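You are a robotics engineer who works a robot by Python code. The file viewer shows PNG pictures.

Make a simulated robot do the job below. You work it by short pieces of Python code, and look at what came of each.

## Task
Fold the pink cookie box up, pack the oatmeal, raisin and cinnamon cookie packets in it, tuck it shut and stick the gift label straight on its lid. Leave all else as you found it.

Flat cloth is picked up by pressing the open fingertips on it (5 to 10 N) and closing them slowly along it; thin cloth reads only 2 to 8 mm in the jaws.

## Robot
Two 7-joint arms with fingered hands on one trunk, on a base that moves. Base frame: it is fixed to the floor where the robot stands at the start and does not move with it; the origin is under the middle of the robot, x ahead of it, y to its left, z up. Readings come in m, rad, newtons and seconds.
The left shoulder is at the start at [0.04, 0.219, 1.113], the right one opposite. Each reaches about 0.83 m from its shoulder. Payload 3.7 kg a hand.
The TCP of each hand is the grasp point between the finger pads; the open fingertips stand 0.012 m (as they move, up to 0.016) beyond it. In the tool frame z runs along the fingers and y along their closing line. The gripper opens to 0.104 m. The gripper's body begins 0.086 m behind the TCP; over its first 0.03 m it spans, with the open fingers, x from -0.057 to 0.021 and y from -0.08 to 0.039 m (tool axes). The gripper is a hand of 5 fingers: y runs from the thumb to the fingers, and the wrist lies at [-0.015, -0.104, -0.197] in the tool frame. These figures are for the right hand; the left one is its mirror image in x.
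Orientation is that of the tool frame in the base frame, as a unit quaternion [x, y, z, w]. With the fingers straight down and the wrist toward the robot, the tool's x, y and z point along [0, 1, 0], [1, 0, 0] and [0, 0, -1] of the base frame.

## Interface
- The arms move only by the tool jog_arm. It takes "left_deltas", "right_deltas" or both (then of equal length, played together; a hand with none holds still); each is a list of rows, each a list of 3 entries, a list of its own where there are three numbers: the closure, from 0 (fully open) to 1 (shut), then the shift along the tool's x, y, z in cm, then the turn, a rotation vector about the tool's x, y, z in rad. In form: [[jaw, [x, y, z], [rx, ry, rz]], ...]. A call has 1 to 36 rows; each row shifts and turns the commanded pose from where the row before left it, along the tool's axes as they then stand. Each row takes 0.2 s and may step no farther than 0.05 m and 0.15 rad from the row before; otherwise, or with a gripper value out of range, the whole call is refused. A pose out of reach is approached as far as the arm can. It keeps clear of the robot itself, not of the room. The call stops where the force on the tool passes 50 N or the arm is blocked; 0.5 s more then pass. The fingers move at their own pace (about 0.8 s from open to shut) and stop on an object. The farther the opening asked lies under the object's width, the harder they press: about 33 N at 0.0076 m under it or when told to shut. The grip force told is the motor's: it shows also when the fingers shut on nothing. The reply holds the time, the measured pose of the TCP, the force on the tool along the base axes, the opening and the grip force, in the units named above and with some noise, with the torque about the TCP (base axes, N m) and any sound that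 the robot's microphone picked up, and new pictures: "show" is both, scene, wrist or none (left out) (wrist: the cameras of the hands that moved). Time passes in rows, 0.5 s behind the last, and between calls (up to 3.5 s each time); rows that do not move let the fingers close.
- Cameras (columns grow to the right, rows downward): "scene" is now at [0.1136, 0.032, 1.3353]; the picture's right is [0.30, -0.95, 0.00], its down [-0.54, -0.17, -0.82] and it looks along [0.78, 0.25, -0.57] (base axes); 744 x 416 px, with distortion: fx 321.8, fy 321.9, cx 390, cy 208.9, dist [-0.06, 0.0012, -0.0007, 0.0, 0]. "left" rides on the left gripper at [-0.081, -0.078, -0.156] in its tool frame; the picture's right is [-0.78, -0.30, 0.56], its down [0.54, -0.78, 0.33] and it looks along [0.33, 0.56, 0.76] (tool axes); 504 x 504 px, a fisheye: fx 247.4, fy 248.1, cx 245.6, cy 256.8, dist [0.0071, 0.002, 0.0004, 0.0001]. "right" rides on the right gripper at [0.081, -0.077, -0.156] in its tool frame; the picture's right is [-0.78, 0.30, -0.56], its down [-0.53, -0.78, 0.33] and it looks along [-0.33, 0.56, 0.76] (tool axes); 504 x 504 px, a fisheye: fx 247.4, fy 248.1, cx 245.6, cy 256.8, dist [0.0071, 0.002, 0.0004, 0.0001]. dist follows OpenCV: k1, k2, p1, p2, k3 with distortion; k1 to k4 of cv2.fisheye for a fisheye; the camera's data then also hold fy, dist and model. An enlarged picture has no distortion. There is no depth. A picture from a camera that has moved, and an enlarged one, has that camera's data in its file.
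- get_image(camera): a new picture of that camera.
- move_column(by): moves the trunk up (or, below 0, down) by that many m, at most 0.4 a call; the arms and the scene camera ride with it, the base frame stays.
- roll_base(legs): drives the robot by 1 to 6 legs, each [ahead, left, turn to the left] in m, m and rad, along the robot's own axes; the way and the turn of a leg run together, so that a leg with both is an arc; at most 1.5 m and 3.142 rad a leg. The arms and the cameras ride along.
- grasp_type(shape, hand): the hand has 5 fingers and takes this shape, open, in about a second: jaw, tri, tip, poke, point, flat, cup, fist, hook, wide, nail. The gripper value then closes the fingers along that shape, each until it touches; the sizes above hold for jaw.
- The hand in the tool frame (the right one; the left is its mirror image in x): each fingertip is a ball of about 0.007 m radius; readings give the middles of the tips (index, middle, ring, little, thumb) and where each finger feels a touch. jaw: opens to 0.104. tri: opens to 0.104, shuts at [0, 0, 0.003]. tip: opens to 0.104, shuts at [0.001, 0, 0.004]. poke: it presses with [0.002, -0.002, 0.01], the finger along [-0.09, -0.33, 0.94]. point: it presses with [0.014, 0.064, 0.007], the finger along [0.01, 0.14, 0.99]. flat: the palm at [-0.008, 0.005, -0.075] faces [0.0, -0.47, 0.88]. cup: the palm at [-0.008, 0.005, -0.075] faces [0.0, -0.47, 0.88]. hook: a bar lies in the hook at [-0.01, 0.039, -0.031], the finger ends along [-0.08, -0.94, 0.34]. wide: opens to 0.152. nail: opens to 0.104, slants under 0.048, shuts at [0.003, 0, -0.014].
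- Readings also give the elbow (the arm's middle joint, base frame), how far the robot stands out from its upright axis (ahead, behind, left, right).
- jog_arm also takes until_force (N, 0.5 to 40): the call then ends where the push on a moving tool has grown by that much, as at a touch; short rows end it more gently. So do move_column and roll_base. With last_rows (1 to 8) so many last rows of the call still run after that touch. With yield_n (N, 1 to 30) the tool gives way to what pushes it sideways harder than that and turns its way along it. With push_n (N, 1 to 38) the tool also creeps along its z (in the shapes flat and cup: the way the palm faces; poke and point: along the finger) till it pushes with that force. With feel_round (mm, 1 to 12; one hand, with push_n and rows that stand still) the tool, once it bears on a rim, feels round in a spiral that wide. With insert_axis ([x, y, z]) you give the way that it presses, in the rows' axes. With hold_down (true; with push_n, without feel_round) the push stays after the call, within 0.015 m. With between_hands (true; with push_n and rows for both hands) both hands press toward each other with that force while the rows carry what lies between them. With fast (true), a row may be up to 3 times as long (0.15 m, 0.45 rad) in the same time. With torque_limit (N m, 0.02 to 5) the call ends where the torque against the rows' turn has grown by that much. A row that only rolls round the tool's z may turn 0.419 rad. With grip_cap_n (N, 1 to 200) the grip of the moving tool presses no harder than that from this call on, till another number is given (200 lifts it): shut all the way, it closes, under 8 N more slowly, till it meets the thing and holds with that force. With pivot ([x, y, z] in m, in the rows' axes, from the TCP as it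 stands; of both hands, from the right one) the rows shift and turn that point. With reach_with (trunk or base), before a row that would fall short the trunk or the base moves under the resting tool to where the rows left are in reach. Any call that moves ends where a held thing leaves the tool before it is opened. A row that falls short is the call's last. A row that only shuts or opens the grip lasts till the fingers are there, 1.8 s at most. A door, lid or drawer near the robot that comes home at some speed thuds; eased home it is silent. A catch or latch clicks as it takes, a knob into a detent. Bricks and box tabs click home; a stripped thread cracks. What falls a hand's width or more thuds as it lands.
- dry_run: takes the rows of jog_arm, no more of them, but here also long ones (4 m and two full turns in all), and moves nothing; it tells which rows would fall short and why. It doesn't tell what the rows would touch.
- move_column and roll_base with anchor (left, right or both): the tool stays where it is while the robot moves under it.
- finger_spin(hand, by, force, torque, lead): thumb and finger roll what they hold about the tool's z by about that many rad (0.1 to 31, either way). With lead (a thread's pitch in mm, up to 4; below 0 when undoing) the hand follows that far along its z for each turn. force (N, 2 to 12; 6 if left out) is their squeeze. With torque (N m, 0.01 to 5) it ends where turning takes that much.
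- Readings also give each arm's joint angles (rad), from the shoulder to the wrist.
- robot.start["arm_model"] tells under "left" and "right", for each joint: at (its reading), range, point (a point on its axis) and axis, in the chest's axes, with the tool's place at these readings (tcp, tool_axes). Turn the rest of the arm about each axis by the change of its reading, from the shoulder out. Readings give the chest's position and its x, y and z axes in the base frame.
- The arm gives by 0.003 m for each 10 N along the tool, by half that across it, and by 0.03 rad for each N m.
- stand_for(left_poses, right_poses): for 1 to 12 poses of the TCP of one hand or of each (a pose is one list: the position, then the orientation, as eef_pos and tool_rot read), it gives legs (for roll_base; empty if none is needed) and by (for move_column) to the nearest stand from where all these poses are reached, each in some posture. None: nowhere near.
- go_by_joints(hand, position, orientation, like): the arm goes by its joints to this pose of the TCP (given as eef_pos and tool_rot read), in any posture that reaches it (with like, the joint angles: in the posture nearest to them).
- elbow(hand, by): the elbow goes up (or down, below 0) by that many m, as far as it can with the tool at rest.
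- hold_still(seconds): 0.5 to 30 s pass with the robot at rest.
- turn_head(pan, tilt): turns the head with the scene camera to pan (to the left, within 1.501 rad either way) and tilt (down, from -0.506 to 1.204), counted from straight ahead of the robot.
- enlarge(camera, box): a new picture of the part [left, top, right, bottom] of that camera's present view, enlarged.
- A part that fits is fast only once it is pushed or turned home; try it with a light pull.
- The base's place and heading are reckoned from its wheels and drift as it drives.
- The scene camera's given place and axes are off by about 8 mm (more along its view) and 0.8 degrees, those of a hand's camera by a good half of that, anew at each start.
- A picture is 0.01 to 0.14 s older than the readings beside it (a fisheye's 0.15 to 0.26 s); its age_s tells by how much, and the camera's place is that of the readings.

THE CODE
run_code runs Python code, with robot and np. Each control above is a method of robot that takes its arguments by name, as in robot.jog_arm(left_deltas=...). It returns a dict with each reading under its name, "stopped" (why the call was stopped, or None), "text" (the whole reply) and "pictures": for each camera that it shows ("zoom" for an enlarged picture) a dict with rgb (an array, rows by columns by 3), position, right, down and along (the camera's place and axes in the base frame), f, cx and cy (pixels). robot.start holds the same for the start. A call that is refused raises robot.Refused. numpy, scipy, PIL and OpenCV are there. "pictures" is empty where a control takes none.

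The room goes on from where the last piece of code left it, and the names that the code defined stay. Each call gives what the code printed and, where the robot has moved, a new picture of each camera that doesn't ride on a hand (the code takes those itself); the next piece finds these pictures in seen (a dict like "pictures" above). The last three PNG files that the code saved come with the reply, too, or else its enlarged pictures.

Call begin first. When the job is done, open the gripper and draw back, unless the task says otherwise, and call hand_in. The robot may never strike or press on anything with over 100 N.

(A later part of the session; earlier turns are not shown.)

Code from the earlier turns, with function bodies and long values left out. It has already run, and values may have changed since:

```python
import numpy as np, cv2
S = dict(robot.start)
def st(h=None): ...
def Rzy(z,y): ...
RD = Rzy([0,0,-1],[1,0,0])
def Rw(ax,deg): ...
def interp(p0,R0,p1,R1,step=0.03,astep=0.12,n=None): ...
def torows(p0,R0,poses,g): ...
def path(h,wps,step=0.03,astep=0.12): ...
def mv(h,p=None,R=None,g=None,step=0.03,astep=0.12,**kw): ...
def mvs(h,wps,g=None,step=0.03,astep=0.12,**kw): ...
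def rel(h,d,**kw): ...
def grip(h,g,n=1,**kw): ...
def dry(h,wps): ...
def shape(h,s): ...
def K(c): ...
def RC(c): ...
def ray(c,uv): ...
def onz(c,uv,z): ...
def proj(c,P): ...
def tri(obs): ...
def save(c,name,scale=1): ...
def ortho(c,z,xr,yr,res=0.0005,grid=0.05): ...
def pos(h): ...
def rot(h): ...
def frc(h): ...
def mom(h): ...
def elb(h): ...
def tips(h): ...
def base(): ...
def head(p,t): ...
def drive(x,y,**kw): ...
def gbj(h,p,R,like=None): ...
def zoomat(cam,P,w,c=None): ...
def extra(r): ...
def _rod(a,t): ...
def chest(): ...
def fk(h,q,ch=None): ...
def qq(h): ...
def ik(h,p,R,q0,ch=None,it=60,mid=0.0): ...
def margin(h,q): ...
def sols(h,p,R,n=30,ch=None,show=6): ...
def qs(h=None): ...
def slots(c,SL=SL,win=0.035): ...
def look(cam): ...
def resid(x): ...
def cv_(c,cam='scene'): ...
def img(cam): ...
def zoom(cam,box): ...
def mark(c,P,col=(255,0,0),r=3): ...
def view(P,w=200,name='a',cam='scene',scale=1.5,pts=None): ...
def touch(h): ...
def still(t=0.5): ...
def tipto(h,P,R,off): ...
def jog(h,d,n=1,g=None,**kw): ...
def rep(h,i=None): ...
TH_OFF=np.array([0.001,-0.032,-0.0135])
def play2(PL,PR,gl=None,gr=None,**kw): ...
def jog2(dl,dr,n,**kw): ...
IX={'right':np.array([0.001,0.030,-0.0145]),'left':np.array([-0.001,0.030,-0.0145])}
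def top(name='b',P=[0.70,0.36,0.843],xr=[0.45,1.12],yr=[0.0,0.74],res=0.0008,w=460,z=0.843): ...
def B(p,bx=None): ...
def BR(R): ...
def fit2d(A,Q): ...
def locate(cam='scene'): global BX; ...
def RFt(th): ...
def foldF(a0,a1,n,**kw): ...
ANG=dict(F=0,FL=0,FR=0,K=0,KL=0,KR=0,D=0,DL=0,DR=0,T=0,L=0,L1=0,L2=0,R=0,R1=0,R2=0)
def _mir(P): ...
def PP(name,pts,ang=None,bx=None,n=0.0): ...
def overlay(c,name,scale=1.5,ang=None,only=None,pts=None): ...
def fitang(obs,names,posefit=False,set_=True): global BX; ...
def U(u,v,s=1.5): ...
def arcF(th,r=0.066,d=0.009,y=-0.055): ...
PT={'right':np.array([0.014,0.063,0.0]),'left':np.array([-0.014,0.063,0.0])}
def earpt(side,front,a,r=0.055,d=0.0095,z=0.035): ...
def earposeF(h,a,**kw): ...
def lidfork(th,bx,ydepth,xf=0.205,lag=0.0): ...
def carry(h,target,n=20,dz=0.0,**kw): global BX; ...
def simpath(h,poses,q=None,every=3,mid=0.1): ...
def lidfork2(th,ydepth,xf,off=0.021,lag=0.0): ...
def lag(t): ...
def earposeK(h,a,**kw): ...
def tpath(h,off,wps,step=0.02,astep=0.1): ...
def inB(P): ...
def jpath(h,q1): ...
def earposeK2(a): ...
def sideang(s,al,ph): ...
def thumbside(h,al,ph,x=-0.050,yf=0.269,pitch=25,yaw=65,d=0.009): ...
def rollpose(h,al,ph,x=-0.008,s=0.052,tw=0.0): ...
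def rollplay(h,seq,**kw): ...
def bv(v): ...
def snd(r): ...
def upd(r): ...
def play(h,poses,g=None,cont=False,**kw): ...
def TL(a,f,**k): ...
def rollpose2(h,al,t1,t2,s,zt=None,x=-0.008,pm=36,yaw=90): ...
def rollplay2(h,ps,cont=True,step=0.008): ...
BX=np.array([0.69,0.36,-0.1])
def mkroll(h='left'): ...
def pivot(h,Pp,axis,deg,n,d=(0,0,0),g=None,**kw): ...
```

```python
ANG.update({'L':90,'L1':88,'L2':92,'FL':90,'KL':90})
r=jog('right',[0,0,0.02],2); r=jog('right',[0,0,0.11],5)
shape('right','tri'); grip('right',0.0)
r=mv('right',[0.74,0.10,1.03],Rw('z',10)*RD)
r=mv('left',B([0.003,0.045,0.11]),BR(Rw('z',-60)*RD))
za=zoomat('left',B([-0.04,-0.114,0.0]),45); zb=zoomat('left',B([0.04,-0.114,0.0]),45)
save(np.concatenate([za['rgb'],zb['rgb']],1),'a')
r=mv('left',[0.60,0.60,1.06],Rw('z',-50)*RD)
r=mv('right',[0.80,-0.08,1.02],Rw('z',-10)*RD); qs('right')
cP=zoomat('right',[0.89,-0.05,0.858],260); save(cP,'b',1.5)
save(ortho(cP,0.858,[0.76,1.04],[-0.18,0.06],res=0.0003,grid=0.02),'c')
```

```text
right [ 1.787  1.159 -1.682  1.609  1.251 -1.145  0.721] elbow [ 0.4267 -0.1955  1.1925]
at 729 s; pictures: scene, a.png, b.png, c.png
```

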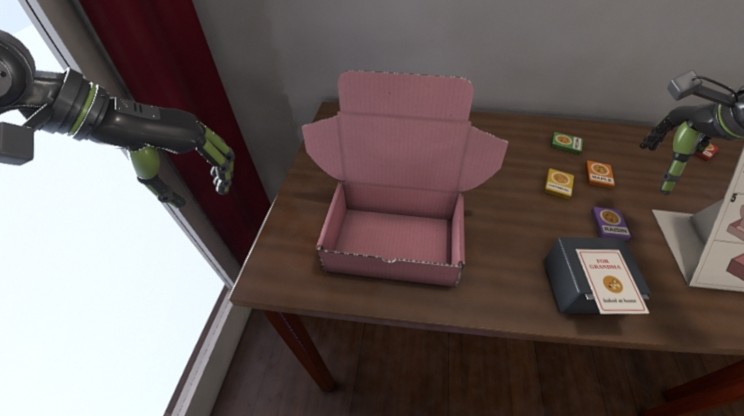

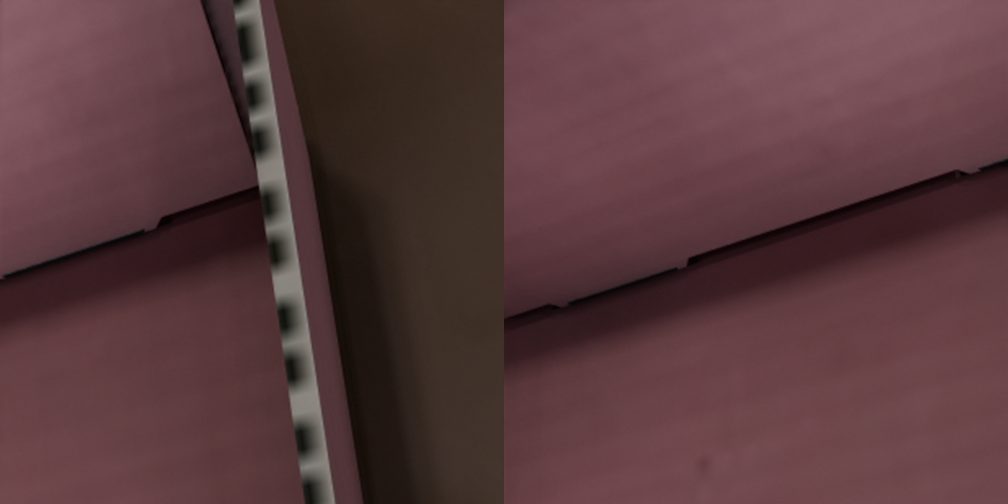

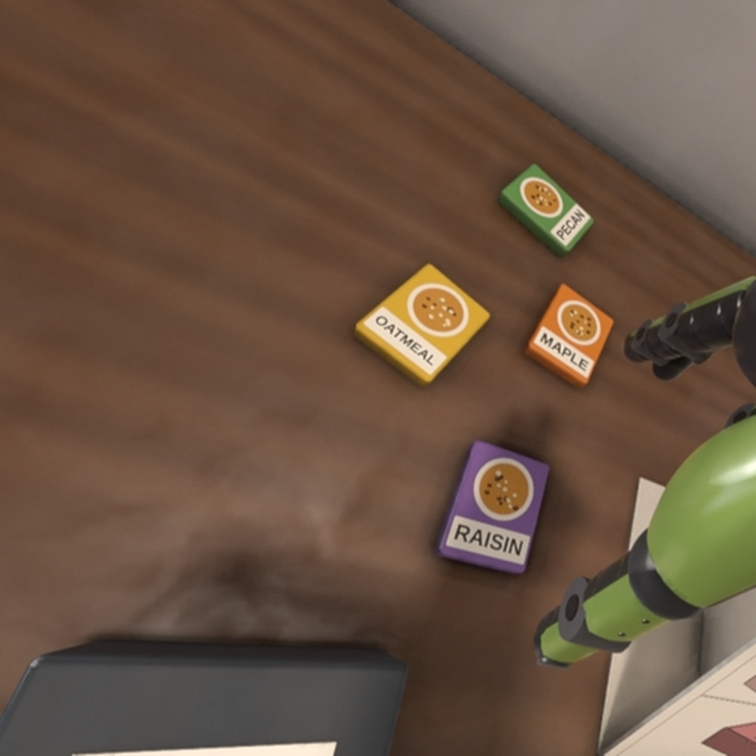

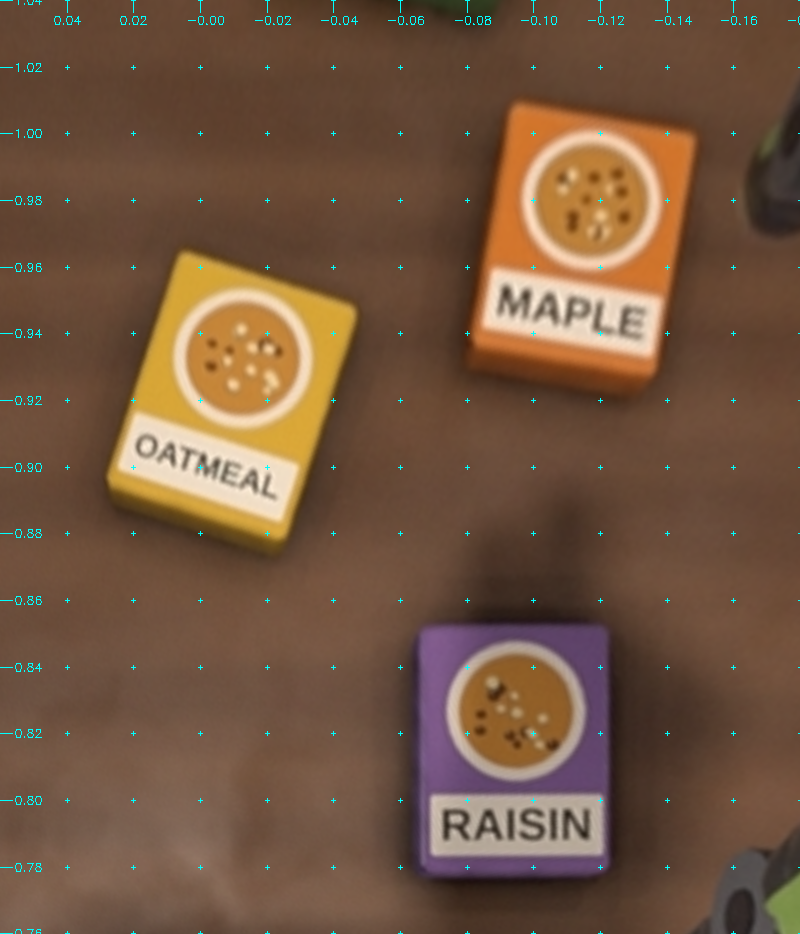

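```python
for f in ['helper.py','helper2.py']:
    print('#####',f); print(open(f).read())
c=img('scene'); save(c,'a',2)
```

```text
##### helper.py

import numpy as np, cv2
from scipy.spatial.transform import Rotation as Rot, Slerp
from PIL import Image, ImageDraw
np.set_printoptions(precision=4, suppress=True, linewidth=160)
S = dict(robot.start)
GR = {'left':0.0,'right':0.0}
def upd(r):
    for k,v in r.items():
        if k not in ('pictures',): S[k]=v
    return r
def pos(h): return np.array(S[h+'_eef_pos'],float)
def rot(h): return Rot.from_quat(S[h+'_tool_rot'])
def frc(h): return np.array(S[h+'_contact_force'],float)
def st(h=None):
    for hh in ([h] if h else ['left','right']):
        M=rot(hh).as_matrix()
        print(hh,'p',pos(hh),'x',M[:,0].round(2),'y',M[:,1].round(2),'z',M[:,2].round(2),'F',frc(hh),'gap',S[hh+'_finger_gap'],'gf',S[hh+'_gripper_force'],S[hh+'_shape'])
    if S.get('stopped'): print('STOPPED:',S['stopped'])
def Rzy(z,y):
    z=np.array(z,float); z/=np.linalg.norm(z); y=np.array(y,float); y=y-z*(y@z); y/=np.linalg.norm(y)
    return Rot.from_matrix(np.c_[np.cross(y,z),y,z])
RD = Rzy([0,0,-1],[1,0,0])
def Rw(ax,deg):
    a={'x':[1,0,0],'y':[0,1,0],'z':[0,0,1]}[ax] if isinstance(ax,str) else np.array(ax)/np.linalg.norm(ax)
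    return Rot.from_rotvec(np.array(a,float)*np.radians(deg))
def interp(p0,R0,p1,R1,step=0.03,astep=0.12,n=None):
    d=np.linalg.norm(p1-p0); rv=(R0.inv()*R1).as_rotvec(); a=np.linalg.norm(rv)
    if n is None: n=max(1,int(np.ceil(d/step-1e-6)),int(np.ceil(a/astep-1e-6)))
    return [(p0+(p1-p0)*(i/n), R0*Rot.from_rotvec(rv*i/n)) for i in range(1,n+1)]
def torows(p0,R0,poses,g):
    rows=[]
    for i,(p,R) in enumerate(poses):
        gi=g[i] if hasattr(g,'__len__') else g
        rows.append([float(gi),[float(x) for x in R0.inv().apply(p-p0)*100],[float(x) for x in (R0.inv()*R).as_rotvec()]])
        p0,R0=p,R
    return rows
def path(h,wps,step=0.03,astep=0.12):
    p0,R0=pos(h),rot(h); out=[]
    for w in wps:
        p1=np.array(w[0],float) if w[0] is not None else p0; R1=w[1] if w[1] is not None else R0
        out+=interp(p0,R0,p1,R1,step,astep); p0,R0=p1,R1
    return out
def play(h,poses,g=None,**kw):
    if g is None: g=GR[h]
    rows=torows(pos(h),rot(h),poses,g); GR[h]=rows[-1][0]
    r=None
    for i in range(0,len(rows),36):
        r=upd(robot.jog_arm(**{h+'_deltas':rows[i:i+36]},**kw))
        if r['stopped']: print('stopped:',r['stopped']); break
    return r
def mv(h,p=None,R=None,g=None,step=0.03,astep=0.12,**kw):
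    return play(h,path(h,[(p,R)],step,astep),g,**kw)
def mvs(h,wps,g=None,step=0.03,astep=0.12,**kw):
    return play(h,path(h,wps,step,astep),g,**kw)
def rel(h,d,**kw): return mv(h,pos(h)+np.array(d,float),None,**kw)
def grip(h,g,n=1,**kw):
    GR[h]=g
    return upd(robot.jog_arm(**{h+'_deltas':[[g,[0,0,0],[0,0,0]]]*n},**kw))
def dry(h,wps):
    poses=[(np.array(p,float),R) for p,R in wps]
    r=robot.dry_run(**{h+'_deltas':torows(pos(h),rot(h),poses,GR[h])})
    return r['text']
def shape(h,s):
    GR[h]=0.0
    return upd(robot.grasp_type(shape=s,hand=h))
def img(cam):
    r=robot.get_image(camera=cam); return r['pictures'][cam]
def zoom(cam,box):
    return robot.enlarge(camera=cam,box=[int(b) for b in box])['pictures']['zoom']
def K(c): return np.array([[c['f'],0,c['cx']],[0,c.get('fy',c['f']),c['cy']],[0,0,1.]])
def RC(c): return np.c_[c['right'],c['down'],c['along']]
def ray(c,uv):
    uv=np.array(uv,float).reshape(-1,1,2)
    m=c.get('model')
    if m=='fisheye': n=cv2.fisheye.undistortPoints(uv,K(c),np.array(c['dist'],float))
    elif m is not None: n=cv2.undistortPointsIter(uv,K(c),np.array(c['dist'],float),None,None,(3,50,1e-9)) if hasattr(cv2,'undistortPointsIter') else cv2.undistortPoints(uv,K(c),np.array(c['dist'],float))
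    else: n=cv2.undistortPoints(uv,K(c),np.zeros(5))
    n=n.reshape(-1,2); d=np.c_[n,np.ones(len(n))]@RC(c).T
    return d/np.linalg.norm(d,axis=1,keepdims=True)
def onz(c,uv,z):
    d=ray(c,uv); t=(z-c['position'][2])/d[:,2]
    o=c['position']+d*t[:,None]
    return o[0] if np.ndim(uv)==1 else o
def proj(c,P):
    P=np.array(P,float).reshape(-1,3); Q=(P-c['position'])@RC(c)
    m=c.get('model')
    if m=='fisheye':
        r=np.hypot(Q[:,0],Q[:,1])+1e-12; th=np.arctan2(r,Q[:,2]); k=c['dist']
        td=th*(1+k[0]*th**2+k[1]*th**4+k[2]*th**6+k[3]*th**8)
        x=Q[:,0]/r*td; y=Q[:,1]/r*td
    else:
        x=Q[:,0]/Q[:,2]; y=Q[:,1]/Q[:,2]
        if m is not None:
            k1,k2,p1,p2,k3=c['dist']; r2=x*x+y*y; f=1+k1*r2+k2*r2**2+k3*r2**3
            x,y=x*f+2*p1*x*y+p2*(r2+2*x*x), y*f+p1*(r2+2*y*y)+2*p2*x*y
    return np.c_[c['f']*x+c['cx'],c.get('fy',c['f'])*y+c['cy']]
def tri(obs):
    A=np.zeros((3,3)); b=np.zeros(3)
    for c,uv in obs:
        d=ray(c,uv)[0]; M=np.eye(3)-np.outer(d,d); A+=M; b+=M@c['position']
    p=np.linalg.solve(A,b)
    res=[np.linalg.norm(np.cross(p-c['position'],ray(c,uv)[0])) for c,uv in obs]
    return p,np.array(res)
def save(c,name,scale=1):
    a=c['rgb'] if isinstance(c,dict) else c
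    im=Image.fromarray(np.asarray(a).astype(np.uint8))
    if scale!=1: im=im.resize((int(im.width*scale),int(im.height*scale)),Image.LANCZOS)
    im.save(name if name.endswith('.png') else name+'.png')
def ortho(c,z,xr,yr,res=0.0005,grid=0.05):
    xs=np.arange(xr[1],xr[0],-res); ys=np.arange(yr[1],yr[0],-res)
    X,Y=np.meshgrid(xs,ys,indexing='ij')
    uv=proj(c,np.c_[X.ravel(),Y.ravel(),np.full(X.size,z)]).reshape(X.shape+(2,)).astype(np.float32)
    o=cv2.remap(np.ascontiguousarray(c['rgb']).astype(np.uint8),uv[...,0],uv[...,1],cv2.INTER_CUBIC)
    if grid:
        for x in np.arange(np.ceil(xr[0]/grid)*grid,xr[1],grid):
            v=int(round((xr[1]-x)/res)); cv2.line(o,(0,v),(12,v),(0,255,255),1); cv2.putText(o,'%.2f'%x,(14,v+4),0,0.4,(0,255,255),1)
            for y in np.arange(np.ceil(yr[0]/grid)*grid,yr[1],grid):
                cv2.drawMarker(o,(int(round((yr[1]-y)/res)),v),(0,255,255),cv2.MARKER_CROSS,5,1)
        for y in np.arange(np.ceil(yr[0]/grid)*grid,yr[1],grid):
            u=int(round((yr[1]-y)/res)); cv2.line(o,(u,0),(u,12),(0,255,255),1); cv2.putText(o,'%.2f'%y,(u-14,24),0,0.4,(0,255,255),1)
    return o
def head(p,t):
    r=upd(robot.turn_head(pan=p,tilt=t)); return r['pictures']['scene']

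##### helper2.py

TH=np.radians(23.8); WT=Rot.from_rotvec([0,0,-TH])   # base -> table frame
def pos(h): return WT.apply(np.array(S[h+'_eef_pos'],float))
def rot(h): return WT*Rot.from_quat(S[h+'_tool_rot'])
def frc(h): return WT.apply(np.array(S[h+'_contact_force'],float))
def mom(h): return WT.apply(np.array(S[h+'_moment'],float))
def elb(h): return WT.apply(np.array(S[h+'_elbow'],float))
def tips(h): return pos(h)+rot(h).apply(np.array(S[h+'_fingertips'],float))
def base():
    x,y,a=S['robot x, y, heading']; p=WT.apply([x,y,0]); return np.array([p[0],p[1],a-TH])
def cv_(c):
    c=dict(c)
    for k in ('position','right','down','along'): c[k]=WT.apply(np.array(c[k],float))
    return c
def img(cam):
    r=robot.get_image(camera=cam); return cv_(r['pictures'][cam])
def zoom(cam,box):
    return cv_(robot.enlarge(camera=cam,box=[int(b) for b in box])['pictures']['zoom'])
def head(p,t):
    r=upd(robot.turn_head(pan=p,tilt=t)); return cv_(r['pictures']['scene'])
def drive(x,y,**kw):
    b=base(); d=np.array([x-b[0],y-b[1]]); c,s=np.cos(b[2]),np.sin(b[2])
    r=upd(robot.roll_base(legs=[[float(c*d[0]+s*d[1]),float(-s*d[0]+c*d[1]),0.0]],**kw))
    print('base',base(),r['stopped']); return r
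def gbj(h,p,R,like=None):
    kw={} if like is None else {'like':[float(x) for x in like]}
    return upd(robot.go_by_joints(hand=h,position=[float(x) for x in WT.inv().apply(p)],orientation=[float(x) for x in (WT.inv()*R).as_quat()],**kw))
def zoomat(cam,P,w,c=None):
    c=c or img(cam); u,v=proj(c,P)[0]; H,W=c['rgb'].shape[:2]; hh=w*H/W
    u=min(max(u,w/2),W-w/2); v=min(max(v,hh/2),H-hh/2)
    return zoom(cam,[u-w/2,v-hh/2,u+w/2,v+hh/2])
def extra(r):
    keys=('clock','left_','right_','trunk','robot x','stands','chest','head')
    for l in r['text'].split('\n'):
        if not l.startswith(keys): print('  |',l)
at 729 s; pictures: a.png
```

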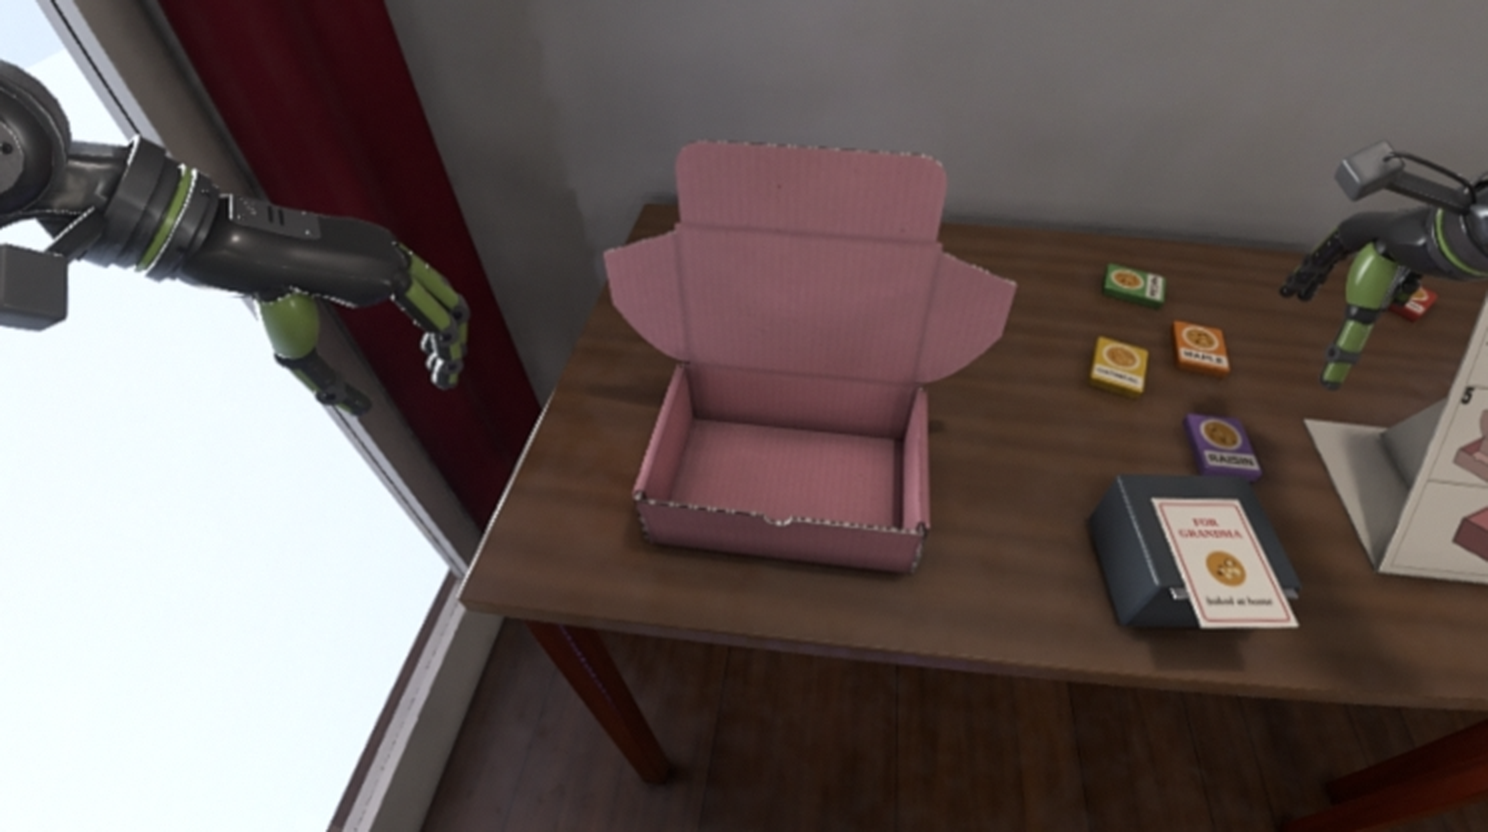

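```python
print(ANG,BX,PT,TH_OFF,IX)
z=zoomat('scene',B([0,0,0.08]),300); save(z,'a',1.5); overlay(z,'b')
zb=z
```

```text
{'F': 85.0, 'FL': 90, 'FR': 90, 'K': 84.9, 'KL': 90, 'KR': 90, 'D': -1.1, 'DL': 0, 'DR': 0, 'T': 0, 'L': 90, 'L1': 88, 'L2': 92, 'R': 90, 'R1': 88, 'R2': 92} [ 0.6955  0.3601 -0.1122] {'right': array([0.014, 0.063, 0.   ]), 'left': array([-0.014,  0.063,  0.   ])} [ 0.001  -0.032  -0.0135] {'right': array([ 0.001 ,  0.03  , -0.0145]), 'left': array([-0.001 ,  0.03  , -0.0145])}
at 729 s; pictures: a.png, b.png
```

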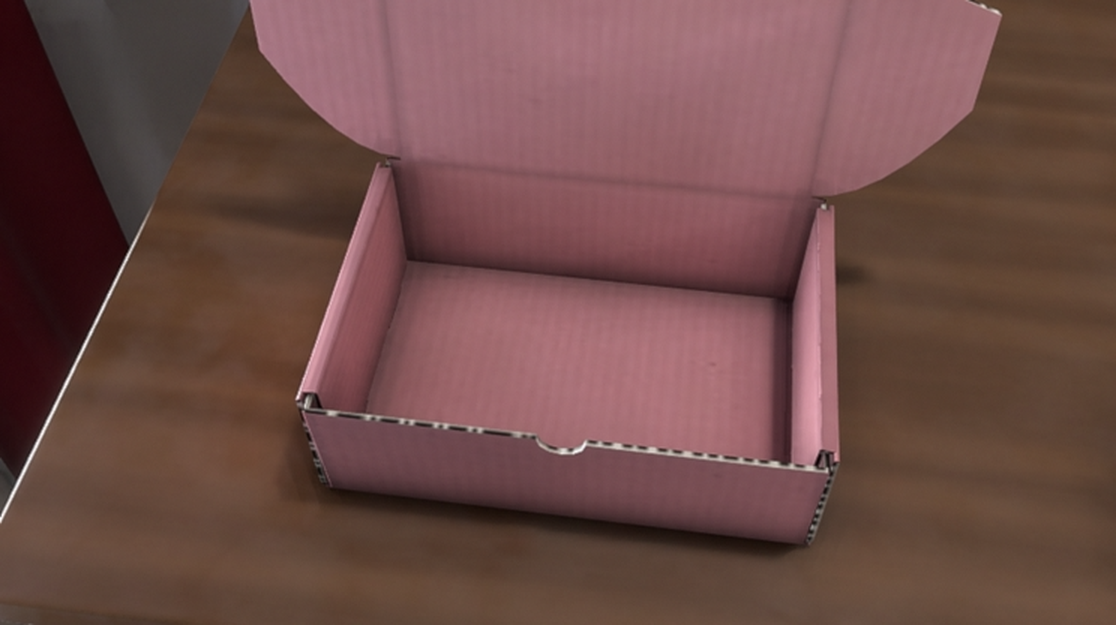

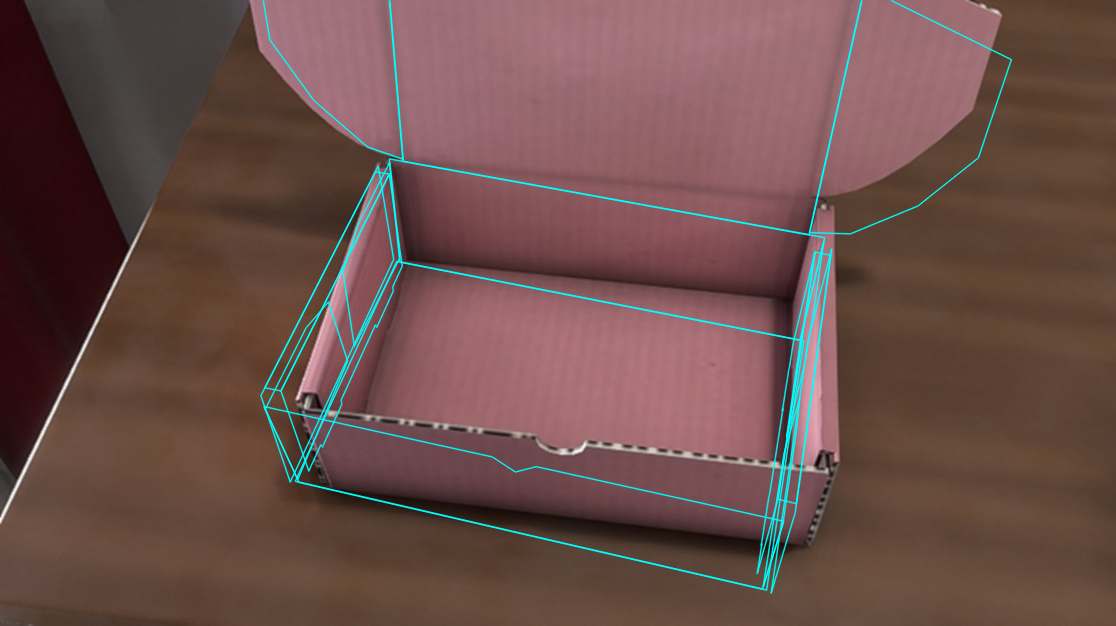

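```python
obs=[(zb,U(305,409),'F',(-0.1545,0.118)),(zb,U(829,470),'F',(-0.1545,-0.118)),(zb,U(329,487),'L',(-0.0775,0.121)),(zb,U(809,544),'R',(-0.0775,-0.121)),(zb,U(379,163),'L',(0.0775,0.199)),(zb,U(834,207),'R',(0.0775,-0.199))]
fitang(obs,['F'],posefit=True)
overlay(zb,'a')
z=view(B([0,-0.11,0.02]),130,'b')
z=view(B([0,0.11,0.02]),130,'c')
```

```text
{'F': 84.7} box [0.7108 0.3501] yaw 0.1 res mm [0.4 0.8 2.  1.3 0.3 0.1]
at 729 s; pictures: a.png, b.png, c.png
```

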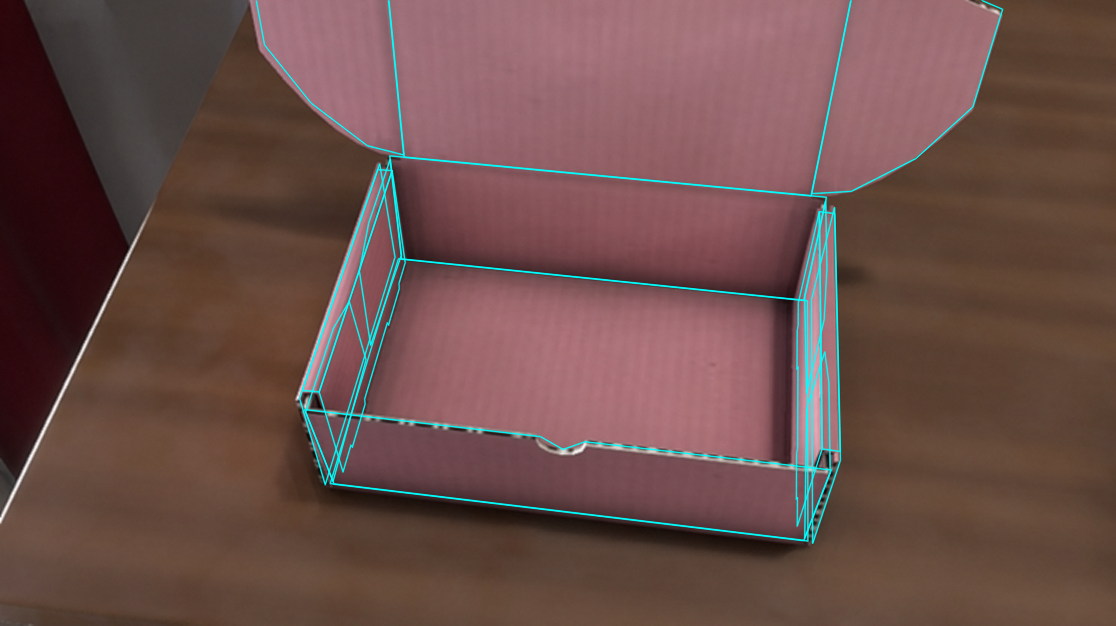

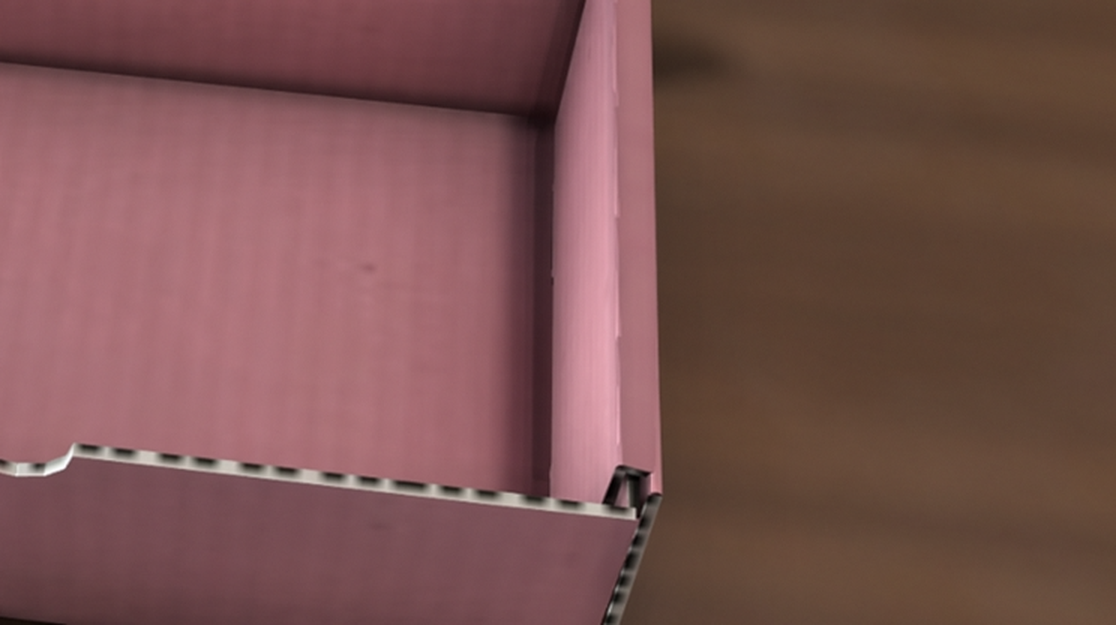

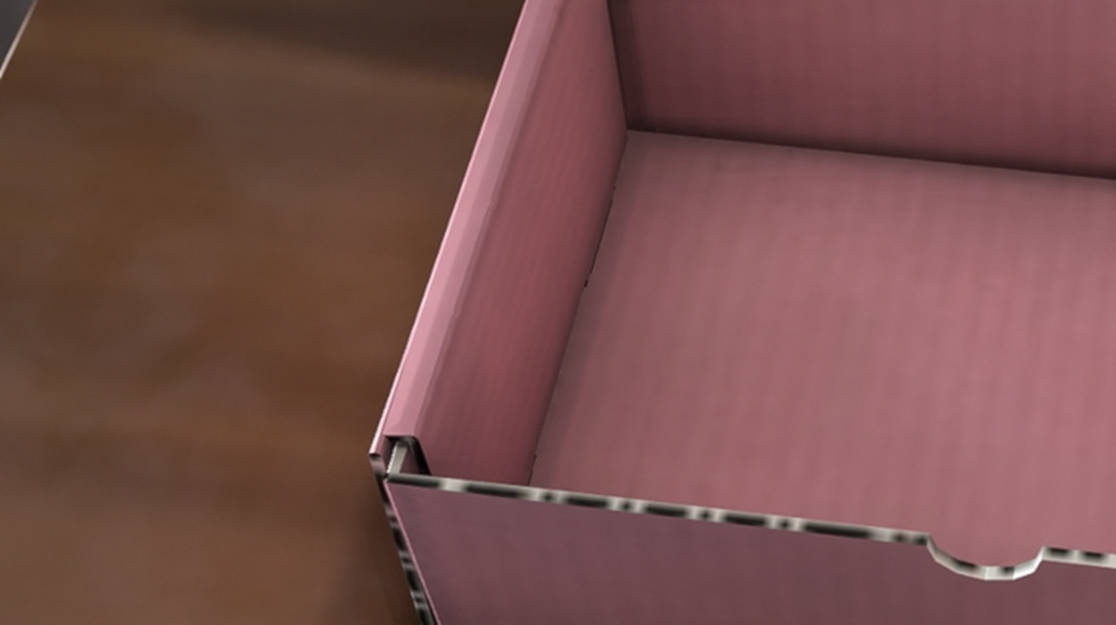

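```python
zs=zoomat('scene',[0.88,-0.05,0.855],170); save(zs,'a',1.5)
o=ortho(zs,0.857,(0.74,1.0),(-0.17,0.06),res=0.0004,grid=0.02); save(o,'b')
cr=img('right'); save(cr,'c',1.5)
st(); qs()
```

```text
left p [0.6027 0.6012 1.0632] x [ 0.77  0.64 -0.  ] y [ 0.64 -0.77 -0.01] z [-0.  0. -1.] F [ 0.4359  0.2449 -0.4   ] gap 0.0401 gf 0.1 jaw
right p [ 0.8016 -0.0838  1.0219] x [0.17 0.99 0.  ] y [ 0.99 -0.17 -0.  ] z [-0.  0. -1.] F [-1.0764  0.0376  0.9   ] gap 0.1031 gf 0.0 tri
left [ 1.155  1.431 -0.771  2.084  1.869 -1.311 -0.239] elbow [0.3164 0.8359 1.1559]
right [ 1.787  1.159 -1.682  1.609  1.251 -1.145  0.721] elbow [ 0.4267 -0.1955  1.1925]
at 729 s; pictures: a.png, b.png, c.png
```

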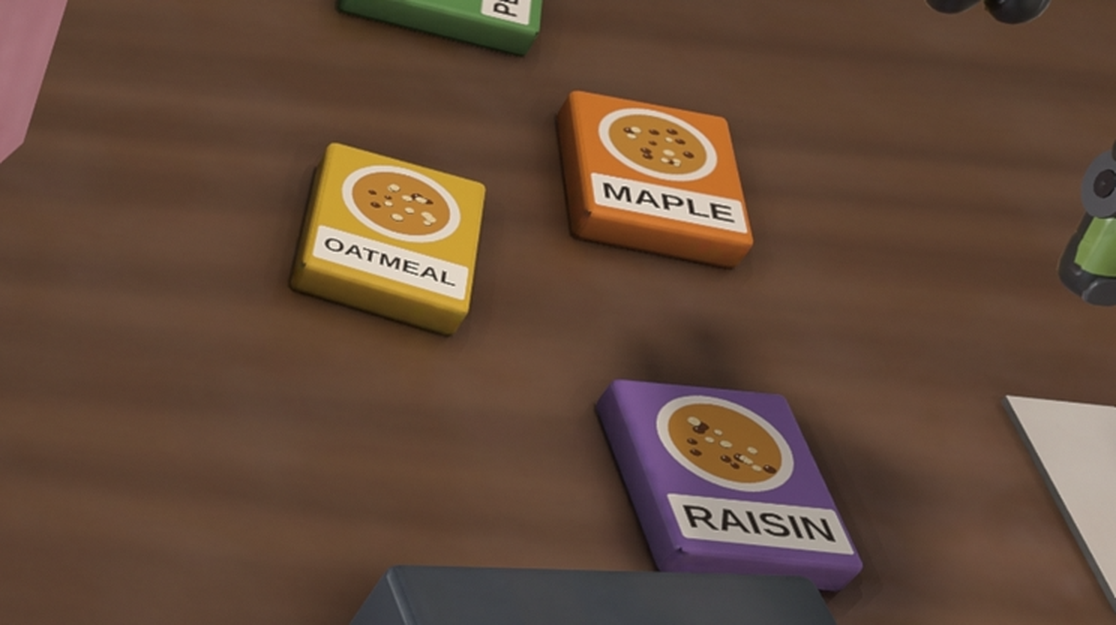

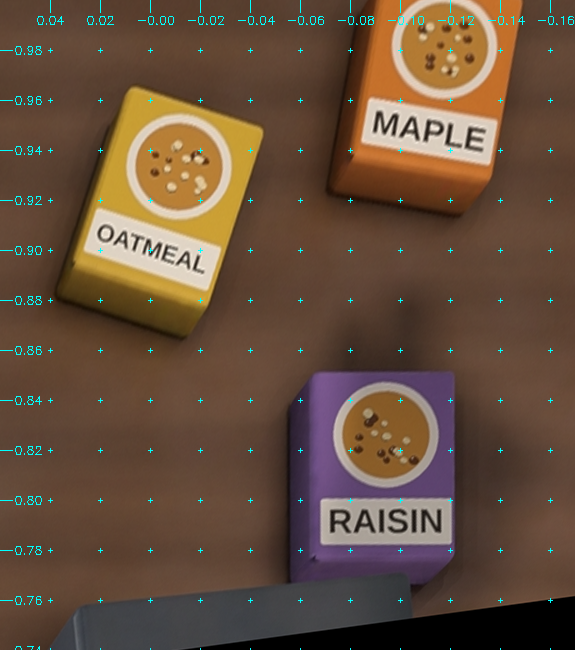

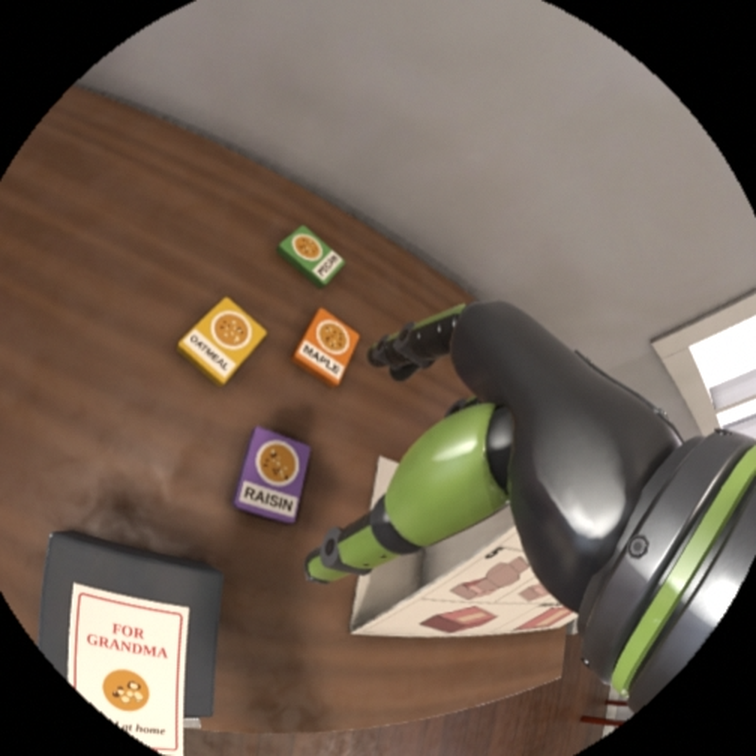

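```python
print(tri([(zs,U(401,204)),(cr,U(233,327))]))
print(tri([(zs,U(725,444)),(cr,U(278,462))]))
zr=zoomat('right',[0.87,-0.05,0.857],190)
o=ortho(zr,0.858,(0.74,1.0),(-0.17,0.06),res=0.0004,grid=0.02); save(o,'a',1.3)
print(np.array(S['right_fingertips']))
for g in (0.1,0.28):
    grip('right',g,3); print(g,S['right_finger_gap']); print(np.array(S['right_fingertips']))
```

```text
(array([ 0.9384, -0.0137,  0.8531]), array([0.0008, 0.0008]))
(array([ 0.8284, -0.0959,  0.8543]), array([0.0006, 0.0006]))
[[ 0.0087  0.0576  0.0027]
 [-0.0087  0.0585  0.0047]
 [-0.0251 -0.0076 -0.0558]
 [-0.0354 -0.0077 -0.0618]
 [-0.0006 -0.059   0.0017]]
0.1 0.0928
[[ 0.0079  0.0537  0.0039]
 [-0.0081  0.0544  0.0043]
 [-0.0251 -0.0076 -0.0558]
 [-0.0354 -0.0077 -0.0618]
 [ 0.0005 -0.0543  0.0035]]
0.28 0.0739
[[ 0.0082  0.0441  0.0035]
 [-0.009   0.0446  0.0031]
 [-0.0251 -0.0076 -0.0558]
 [-0.0354 -0.0077 -0.0618]
 [ 0.     -0.0447  0.0027]]
at 731 s; pictures: scene, a.png
```

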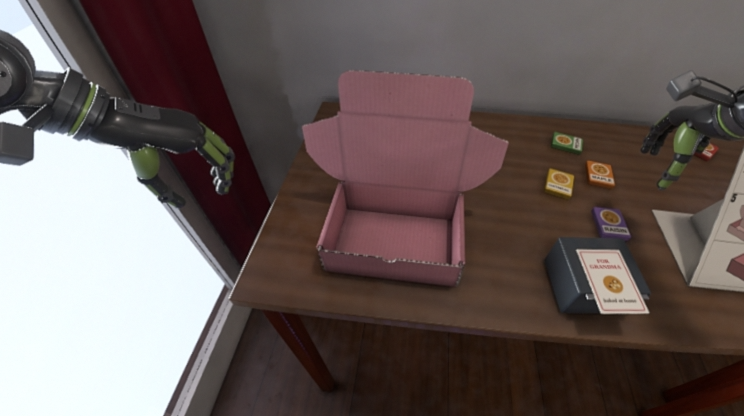

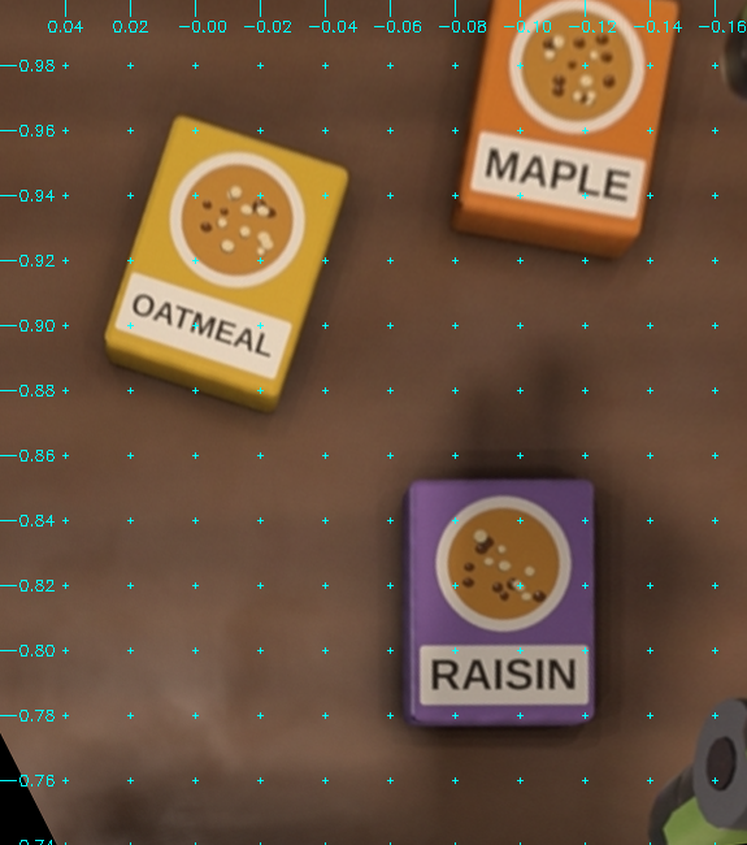

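```python
Ro=Rw('z',-17.3)*RD
Po=np.array([0.9235,-0.0095,0.0])
pg=Po+Ro.apply([0.003,0,0])
mvs('right',[([pg[0],pg[1],0.95],Ro),([pg[0],pg[1],0.875],Ro)],g=0.0); rep('right')
zr=zoomat('right',[0.923,-0.01,0.855],300); save(zr,'a',1.5)
view([0.923,-0.01,0.86],150,'b'); qs('right')
```

```text
right p [ 0.9235 -0.004   0.8741] F [-0.7  0.1 -0.4] tip [[0.9826, -0.0132, 0.8713], [0.8675, 0.0134, 0.872]] 
right [ 1.466  0.632 -1.724  1.009  1.084 -0.901  0.949] elbow [ 0.546  -0.0806  1.1396]
at 734 s; pictures: scene, a.png, b.png
```

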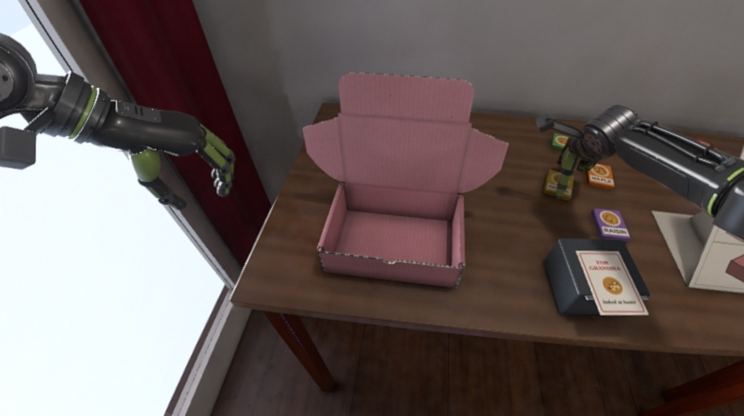

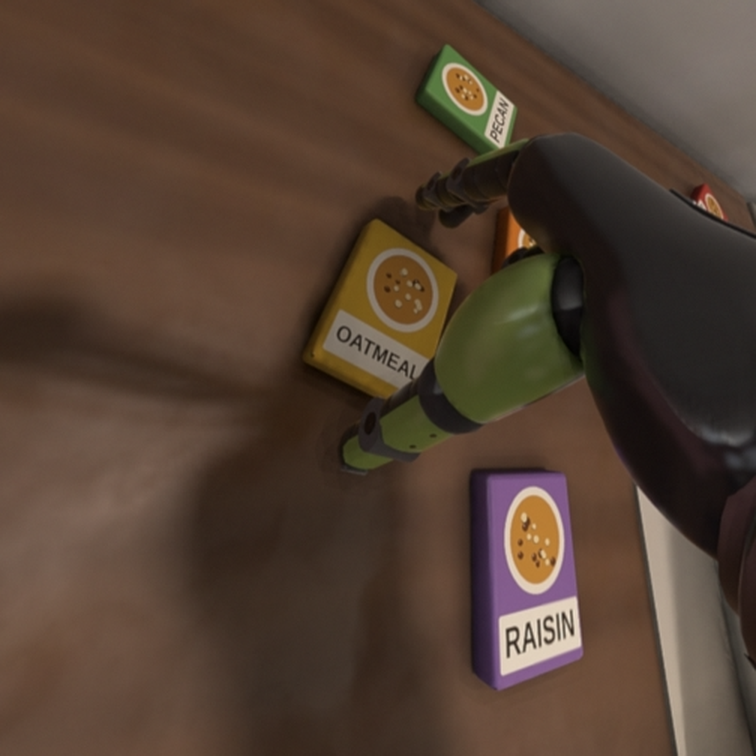

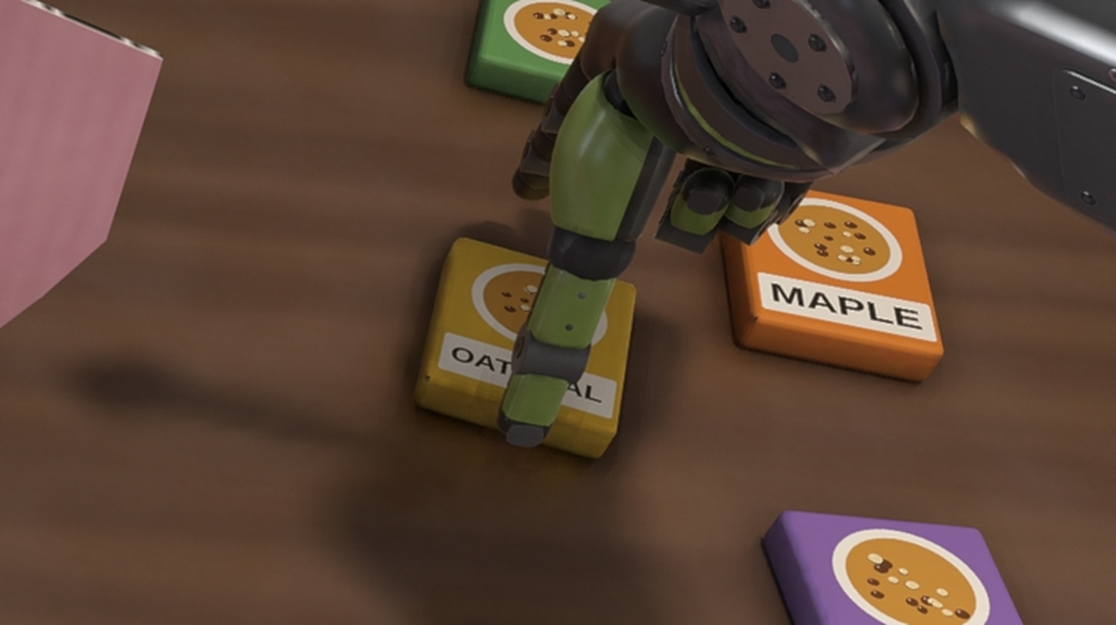

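```python
mv('right',[pg[0],pg[1]-0.001,0.850],Ro,step=0.004,until_force=3); rep('right')
zt=pos('right')[2]
jog('right',[0,0,0.002]); rep('right')
grip('right',1.0,1,grip_cap_n=7); grip('right',1.0,3); st('right'); print(touch('right'))
jog('right',[0,0,0.03],4); st('right')
view([0.923,-0.01,0.88],150,'b'); zr=zoomat('right',pos('right'),300); save(zr,'a',1.5)
```

```text
stopped: stopped in row 7 (right hand): the force on the tool changed by as much as was asked; the commanded 
right p [ 0.9256 -0.0082  0.8519] F [ 0.8 -0.5  0.4] tip [[0.9847, -0.0174, 0.8496], [0.8696, 0.0092, 0.8494]] right: [-, [-0.0118, 0.0615, 0.0115], -, -, -]
right p [ 0.9235 -0.0094  0.8515] F [0.6 0.2 0. ] tip [[0.9826, -0.0186, 0.849], [0.8675, 0.008, 0.8492]] 
right p [ 0.9236 -0.009   0.8518] x [0.3  0.95 0.  ] y [ 0.95 -0.3   0.  ] z [ 0.  0. -1.] F [ 0.6297 -0.0591 -1.    ] gap 0.0708 gf 6.7 tri
right_touch: [[0.0094, 0.0389, 0.0036], [-0.0085, 0.0392, 0.0039], -, -, [-0.0001, -0.0353, 0.0032]]
right p [ 0.9234 -0.0091  0.8842] x [0.3  0.95 0.  ] y [ 0.95 -0.3   0.  ] z [ 0.  0. -1.] F [ 0.662  -0.7292  0.9   ] gap 0.0708 gf 7.5 tri
at 740 s; pictures: scene, b.png, a.png
```

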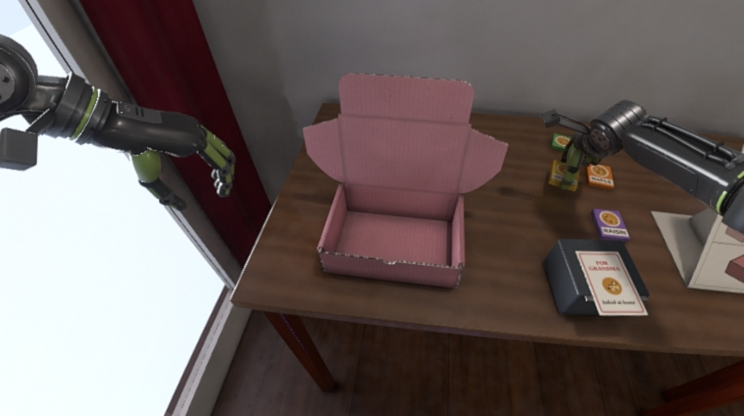

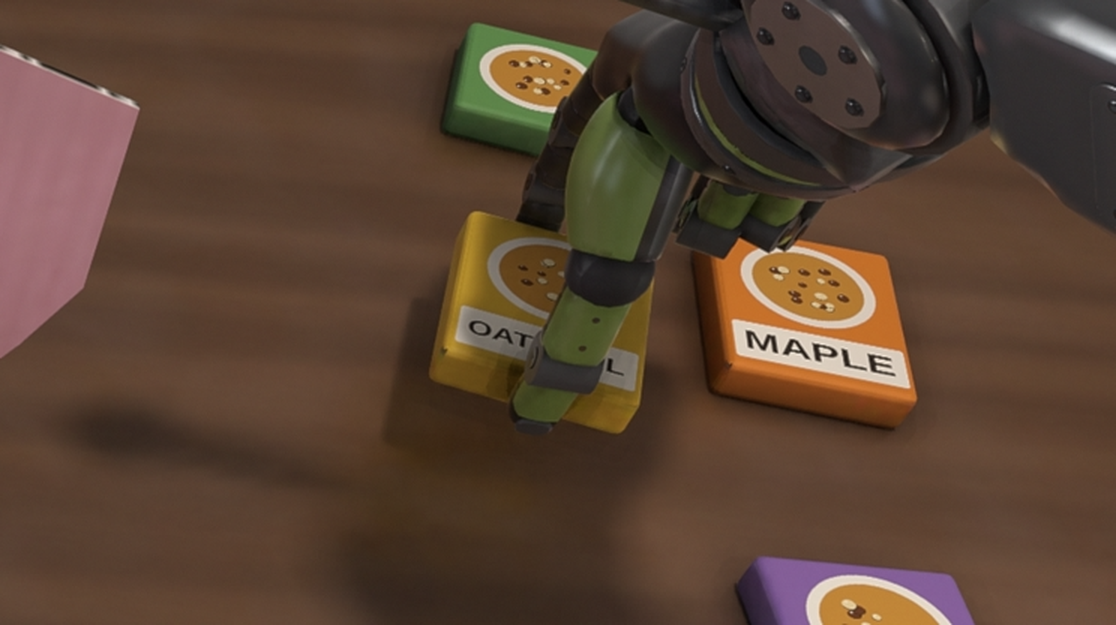

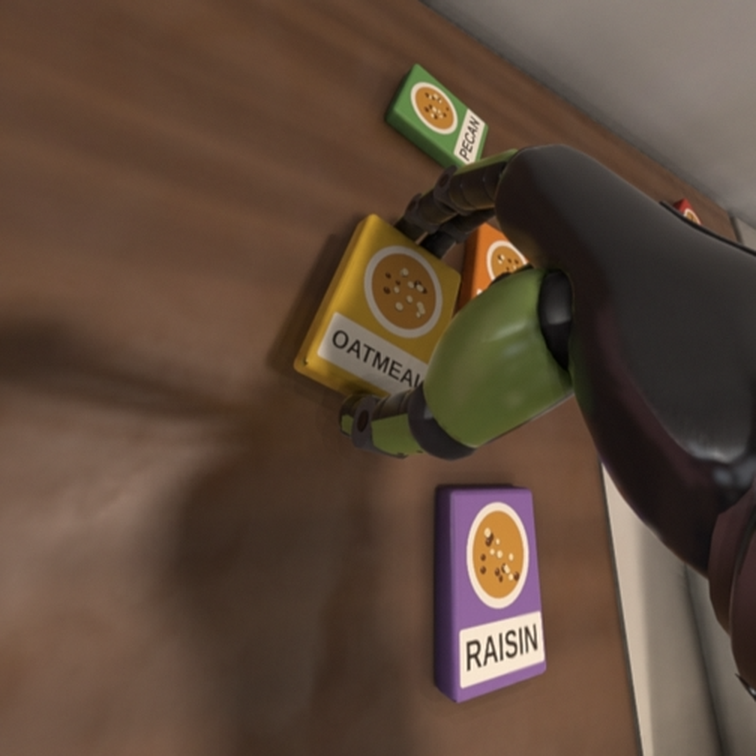

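```python
mv('left',[0.56,0.65,1.08],None); qs('left')
Rb=BR(RD)
Pt=B([0.0,0.062,0])
wps=[([0.92,-0.01,0.98],Ro),([0.71,0.0,0.99],Rb),([0.705,0.25,0.99],Rb),([Pt[0]-0.002,Pt[1],0.98],Rb)]
simpath('right',path('right',wps),every=5)
mvs('right',wps,step=0.025); st('right'); qs('right')
view(B([0,0.03,0.08]),300,'a')
```

```text
left [ 1.119  1.689 -0.763  2.093  2.077 -1.269 -0.45 ] elbow [0.2353 0.8385 1.1936]
0 [ 1.48  0.66 -1.64  1.04  1.07 -0.98  0.9 ] e 0.000 elb [ 0.54 -0.09  1.15] wr [0.82 0.01 1.1 ]
5 [ 1.5   0.86 -1.43  1.41  1.03 -1.21  0.86] e 0.000 elb [ 0.51 -0.14  1.16] wr [0.76 0.   1.18]
10 [ 1.43  1.22 -1.35  1.99  1.08 -1.24  0.88] e 0.000 elb [ 0.41 -0.21  1.16] wr [ 0.63 -0.01  1.19]
15 [ 1.46  0.99 -1.38  2.15  0.98 -1.44  1.19] e 0.000 elb [ 0.48 -0.17  1.15] wr [0.6  0.1  1.19]
20 [ 1.63  0.54 -1.58  2.03  0.98 -1.53  1.52] e 0.000 elb [ 0.56 -0.06  1.19] wr [0.6  0.23 1.19]
25 [ 1.71  0.1  -1.69  1.69  1.04 -1.5   1.66] e 0.000 elb [0.59 0.08 1.21] wr [0.6  0.37 1.18]
26 [ 1.7   0.02 -1.69  1.6   1.05 -1.49  1.66] e 0.000 elb [0.59 0.11 1.21] wr [0.6  0.4  1.18]
right p [0.7111 0.4125 0.9803] x [-0.  1.  0.] y [1. 0. 0.] z [ 0.  0. -1.] F [-0.4279  0.5166  0.3   ] gap 0.0697 gf 6.8 tri
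right [ 1.674  0.031 -1.651  1.609  1.025 -1.52   1.639] elbow [0.5928 0.1036 1.1987]
at 749 s; pictures: scene, a.png
```

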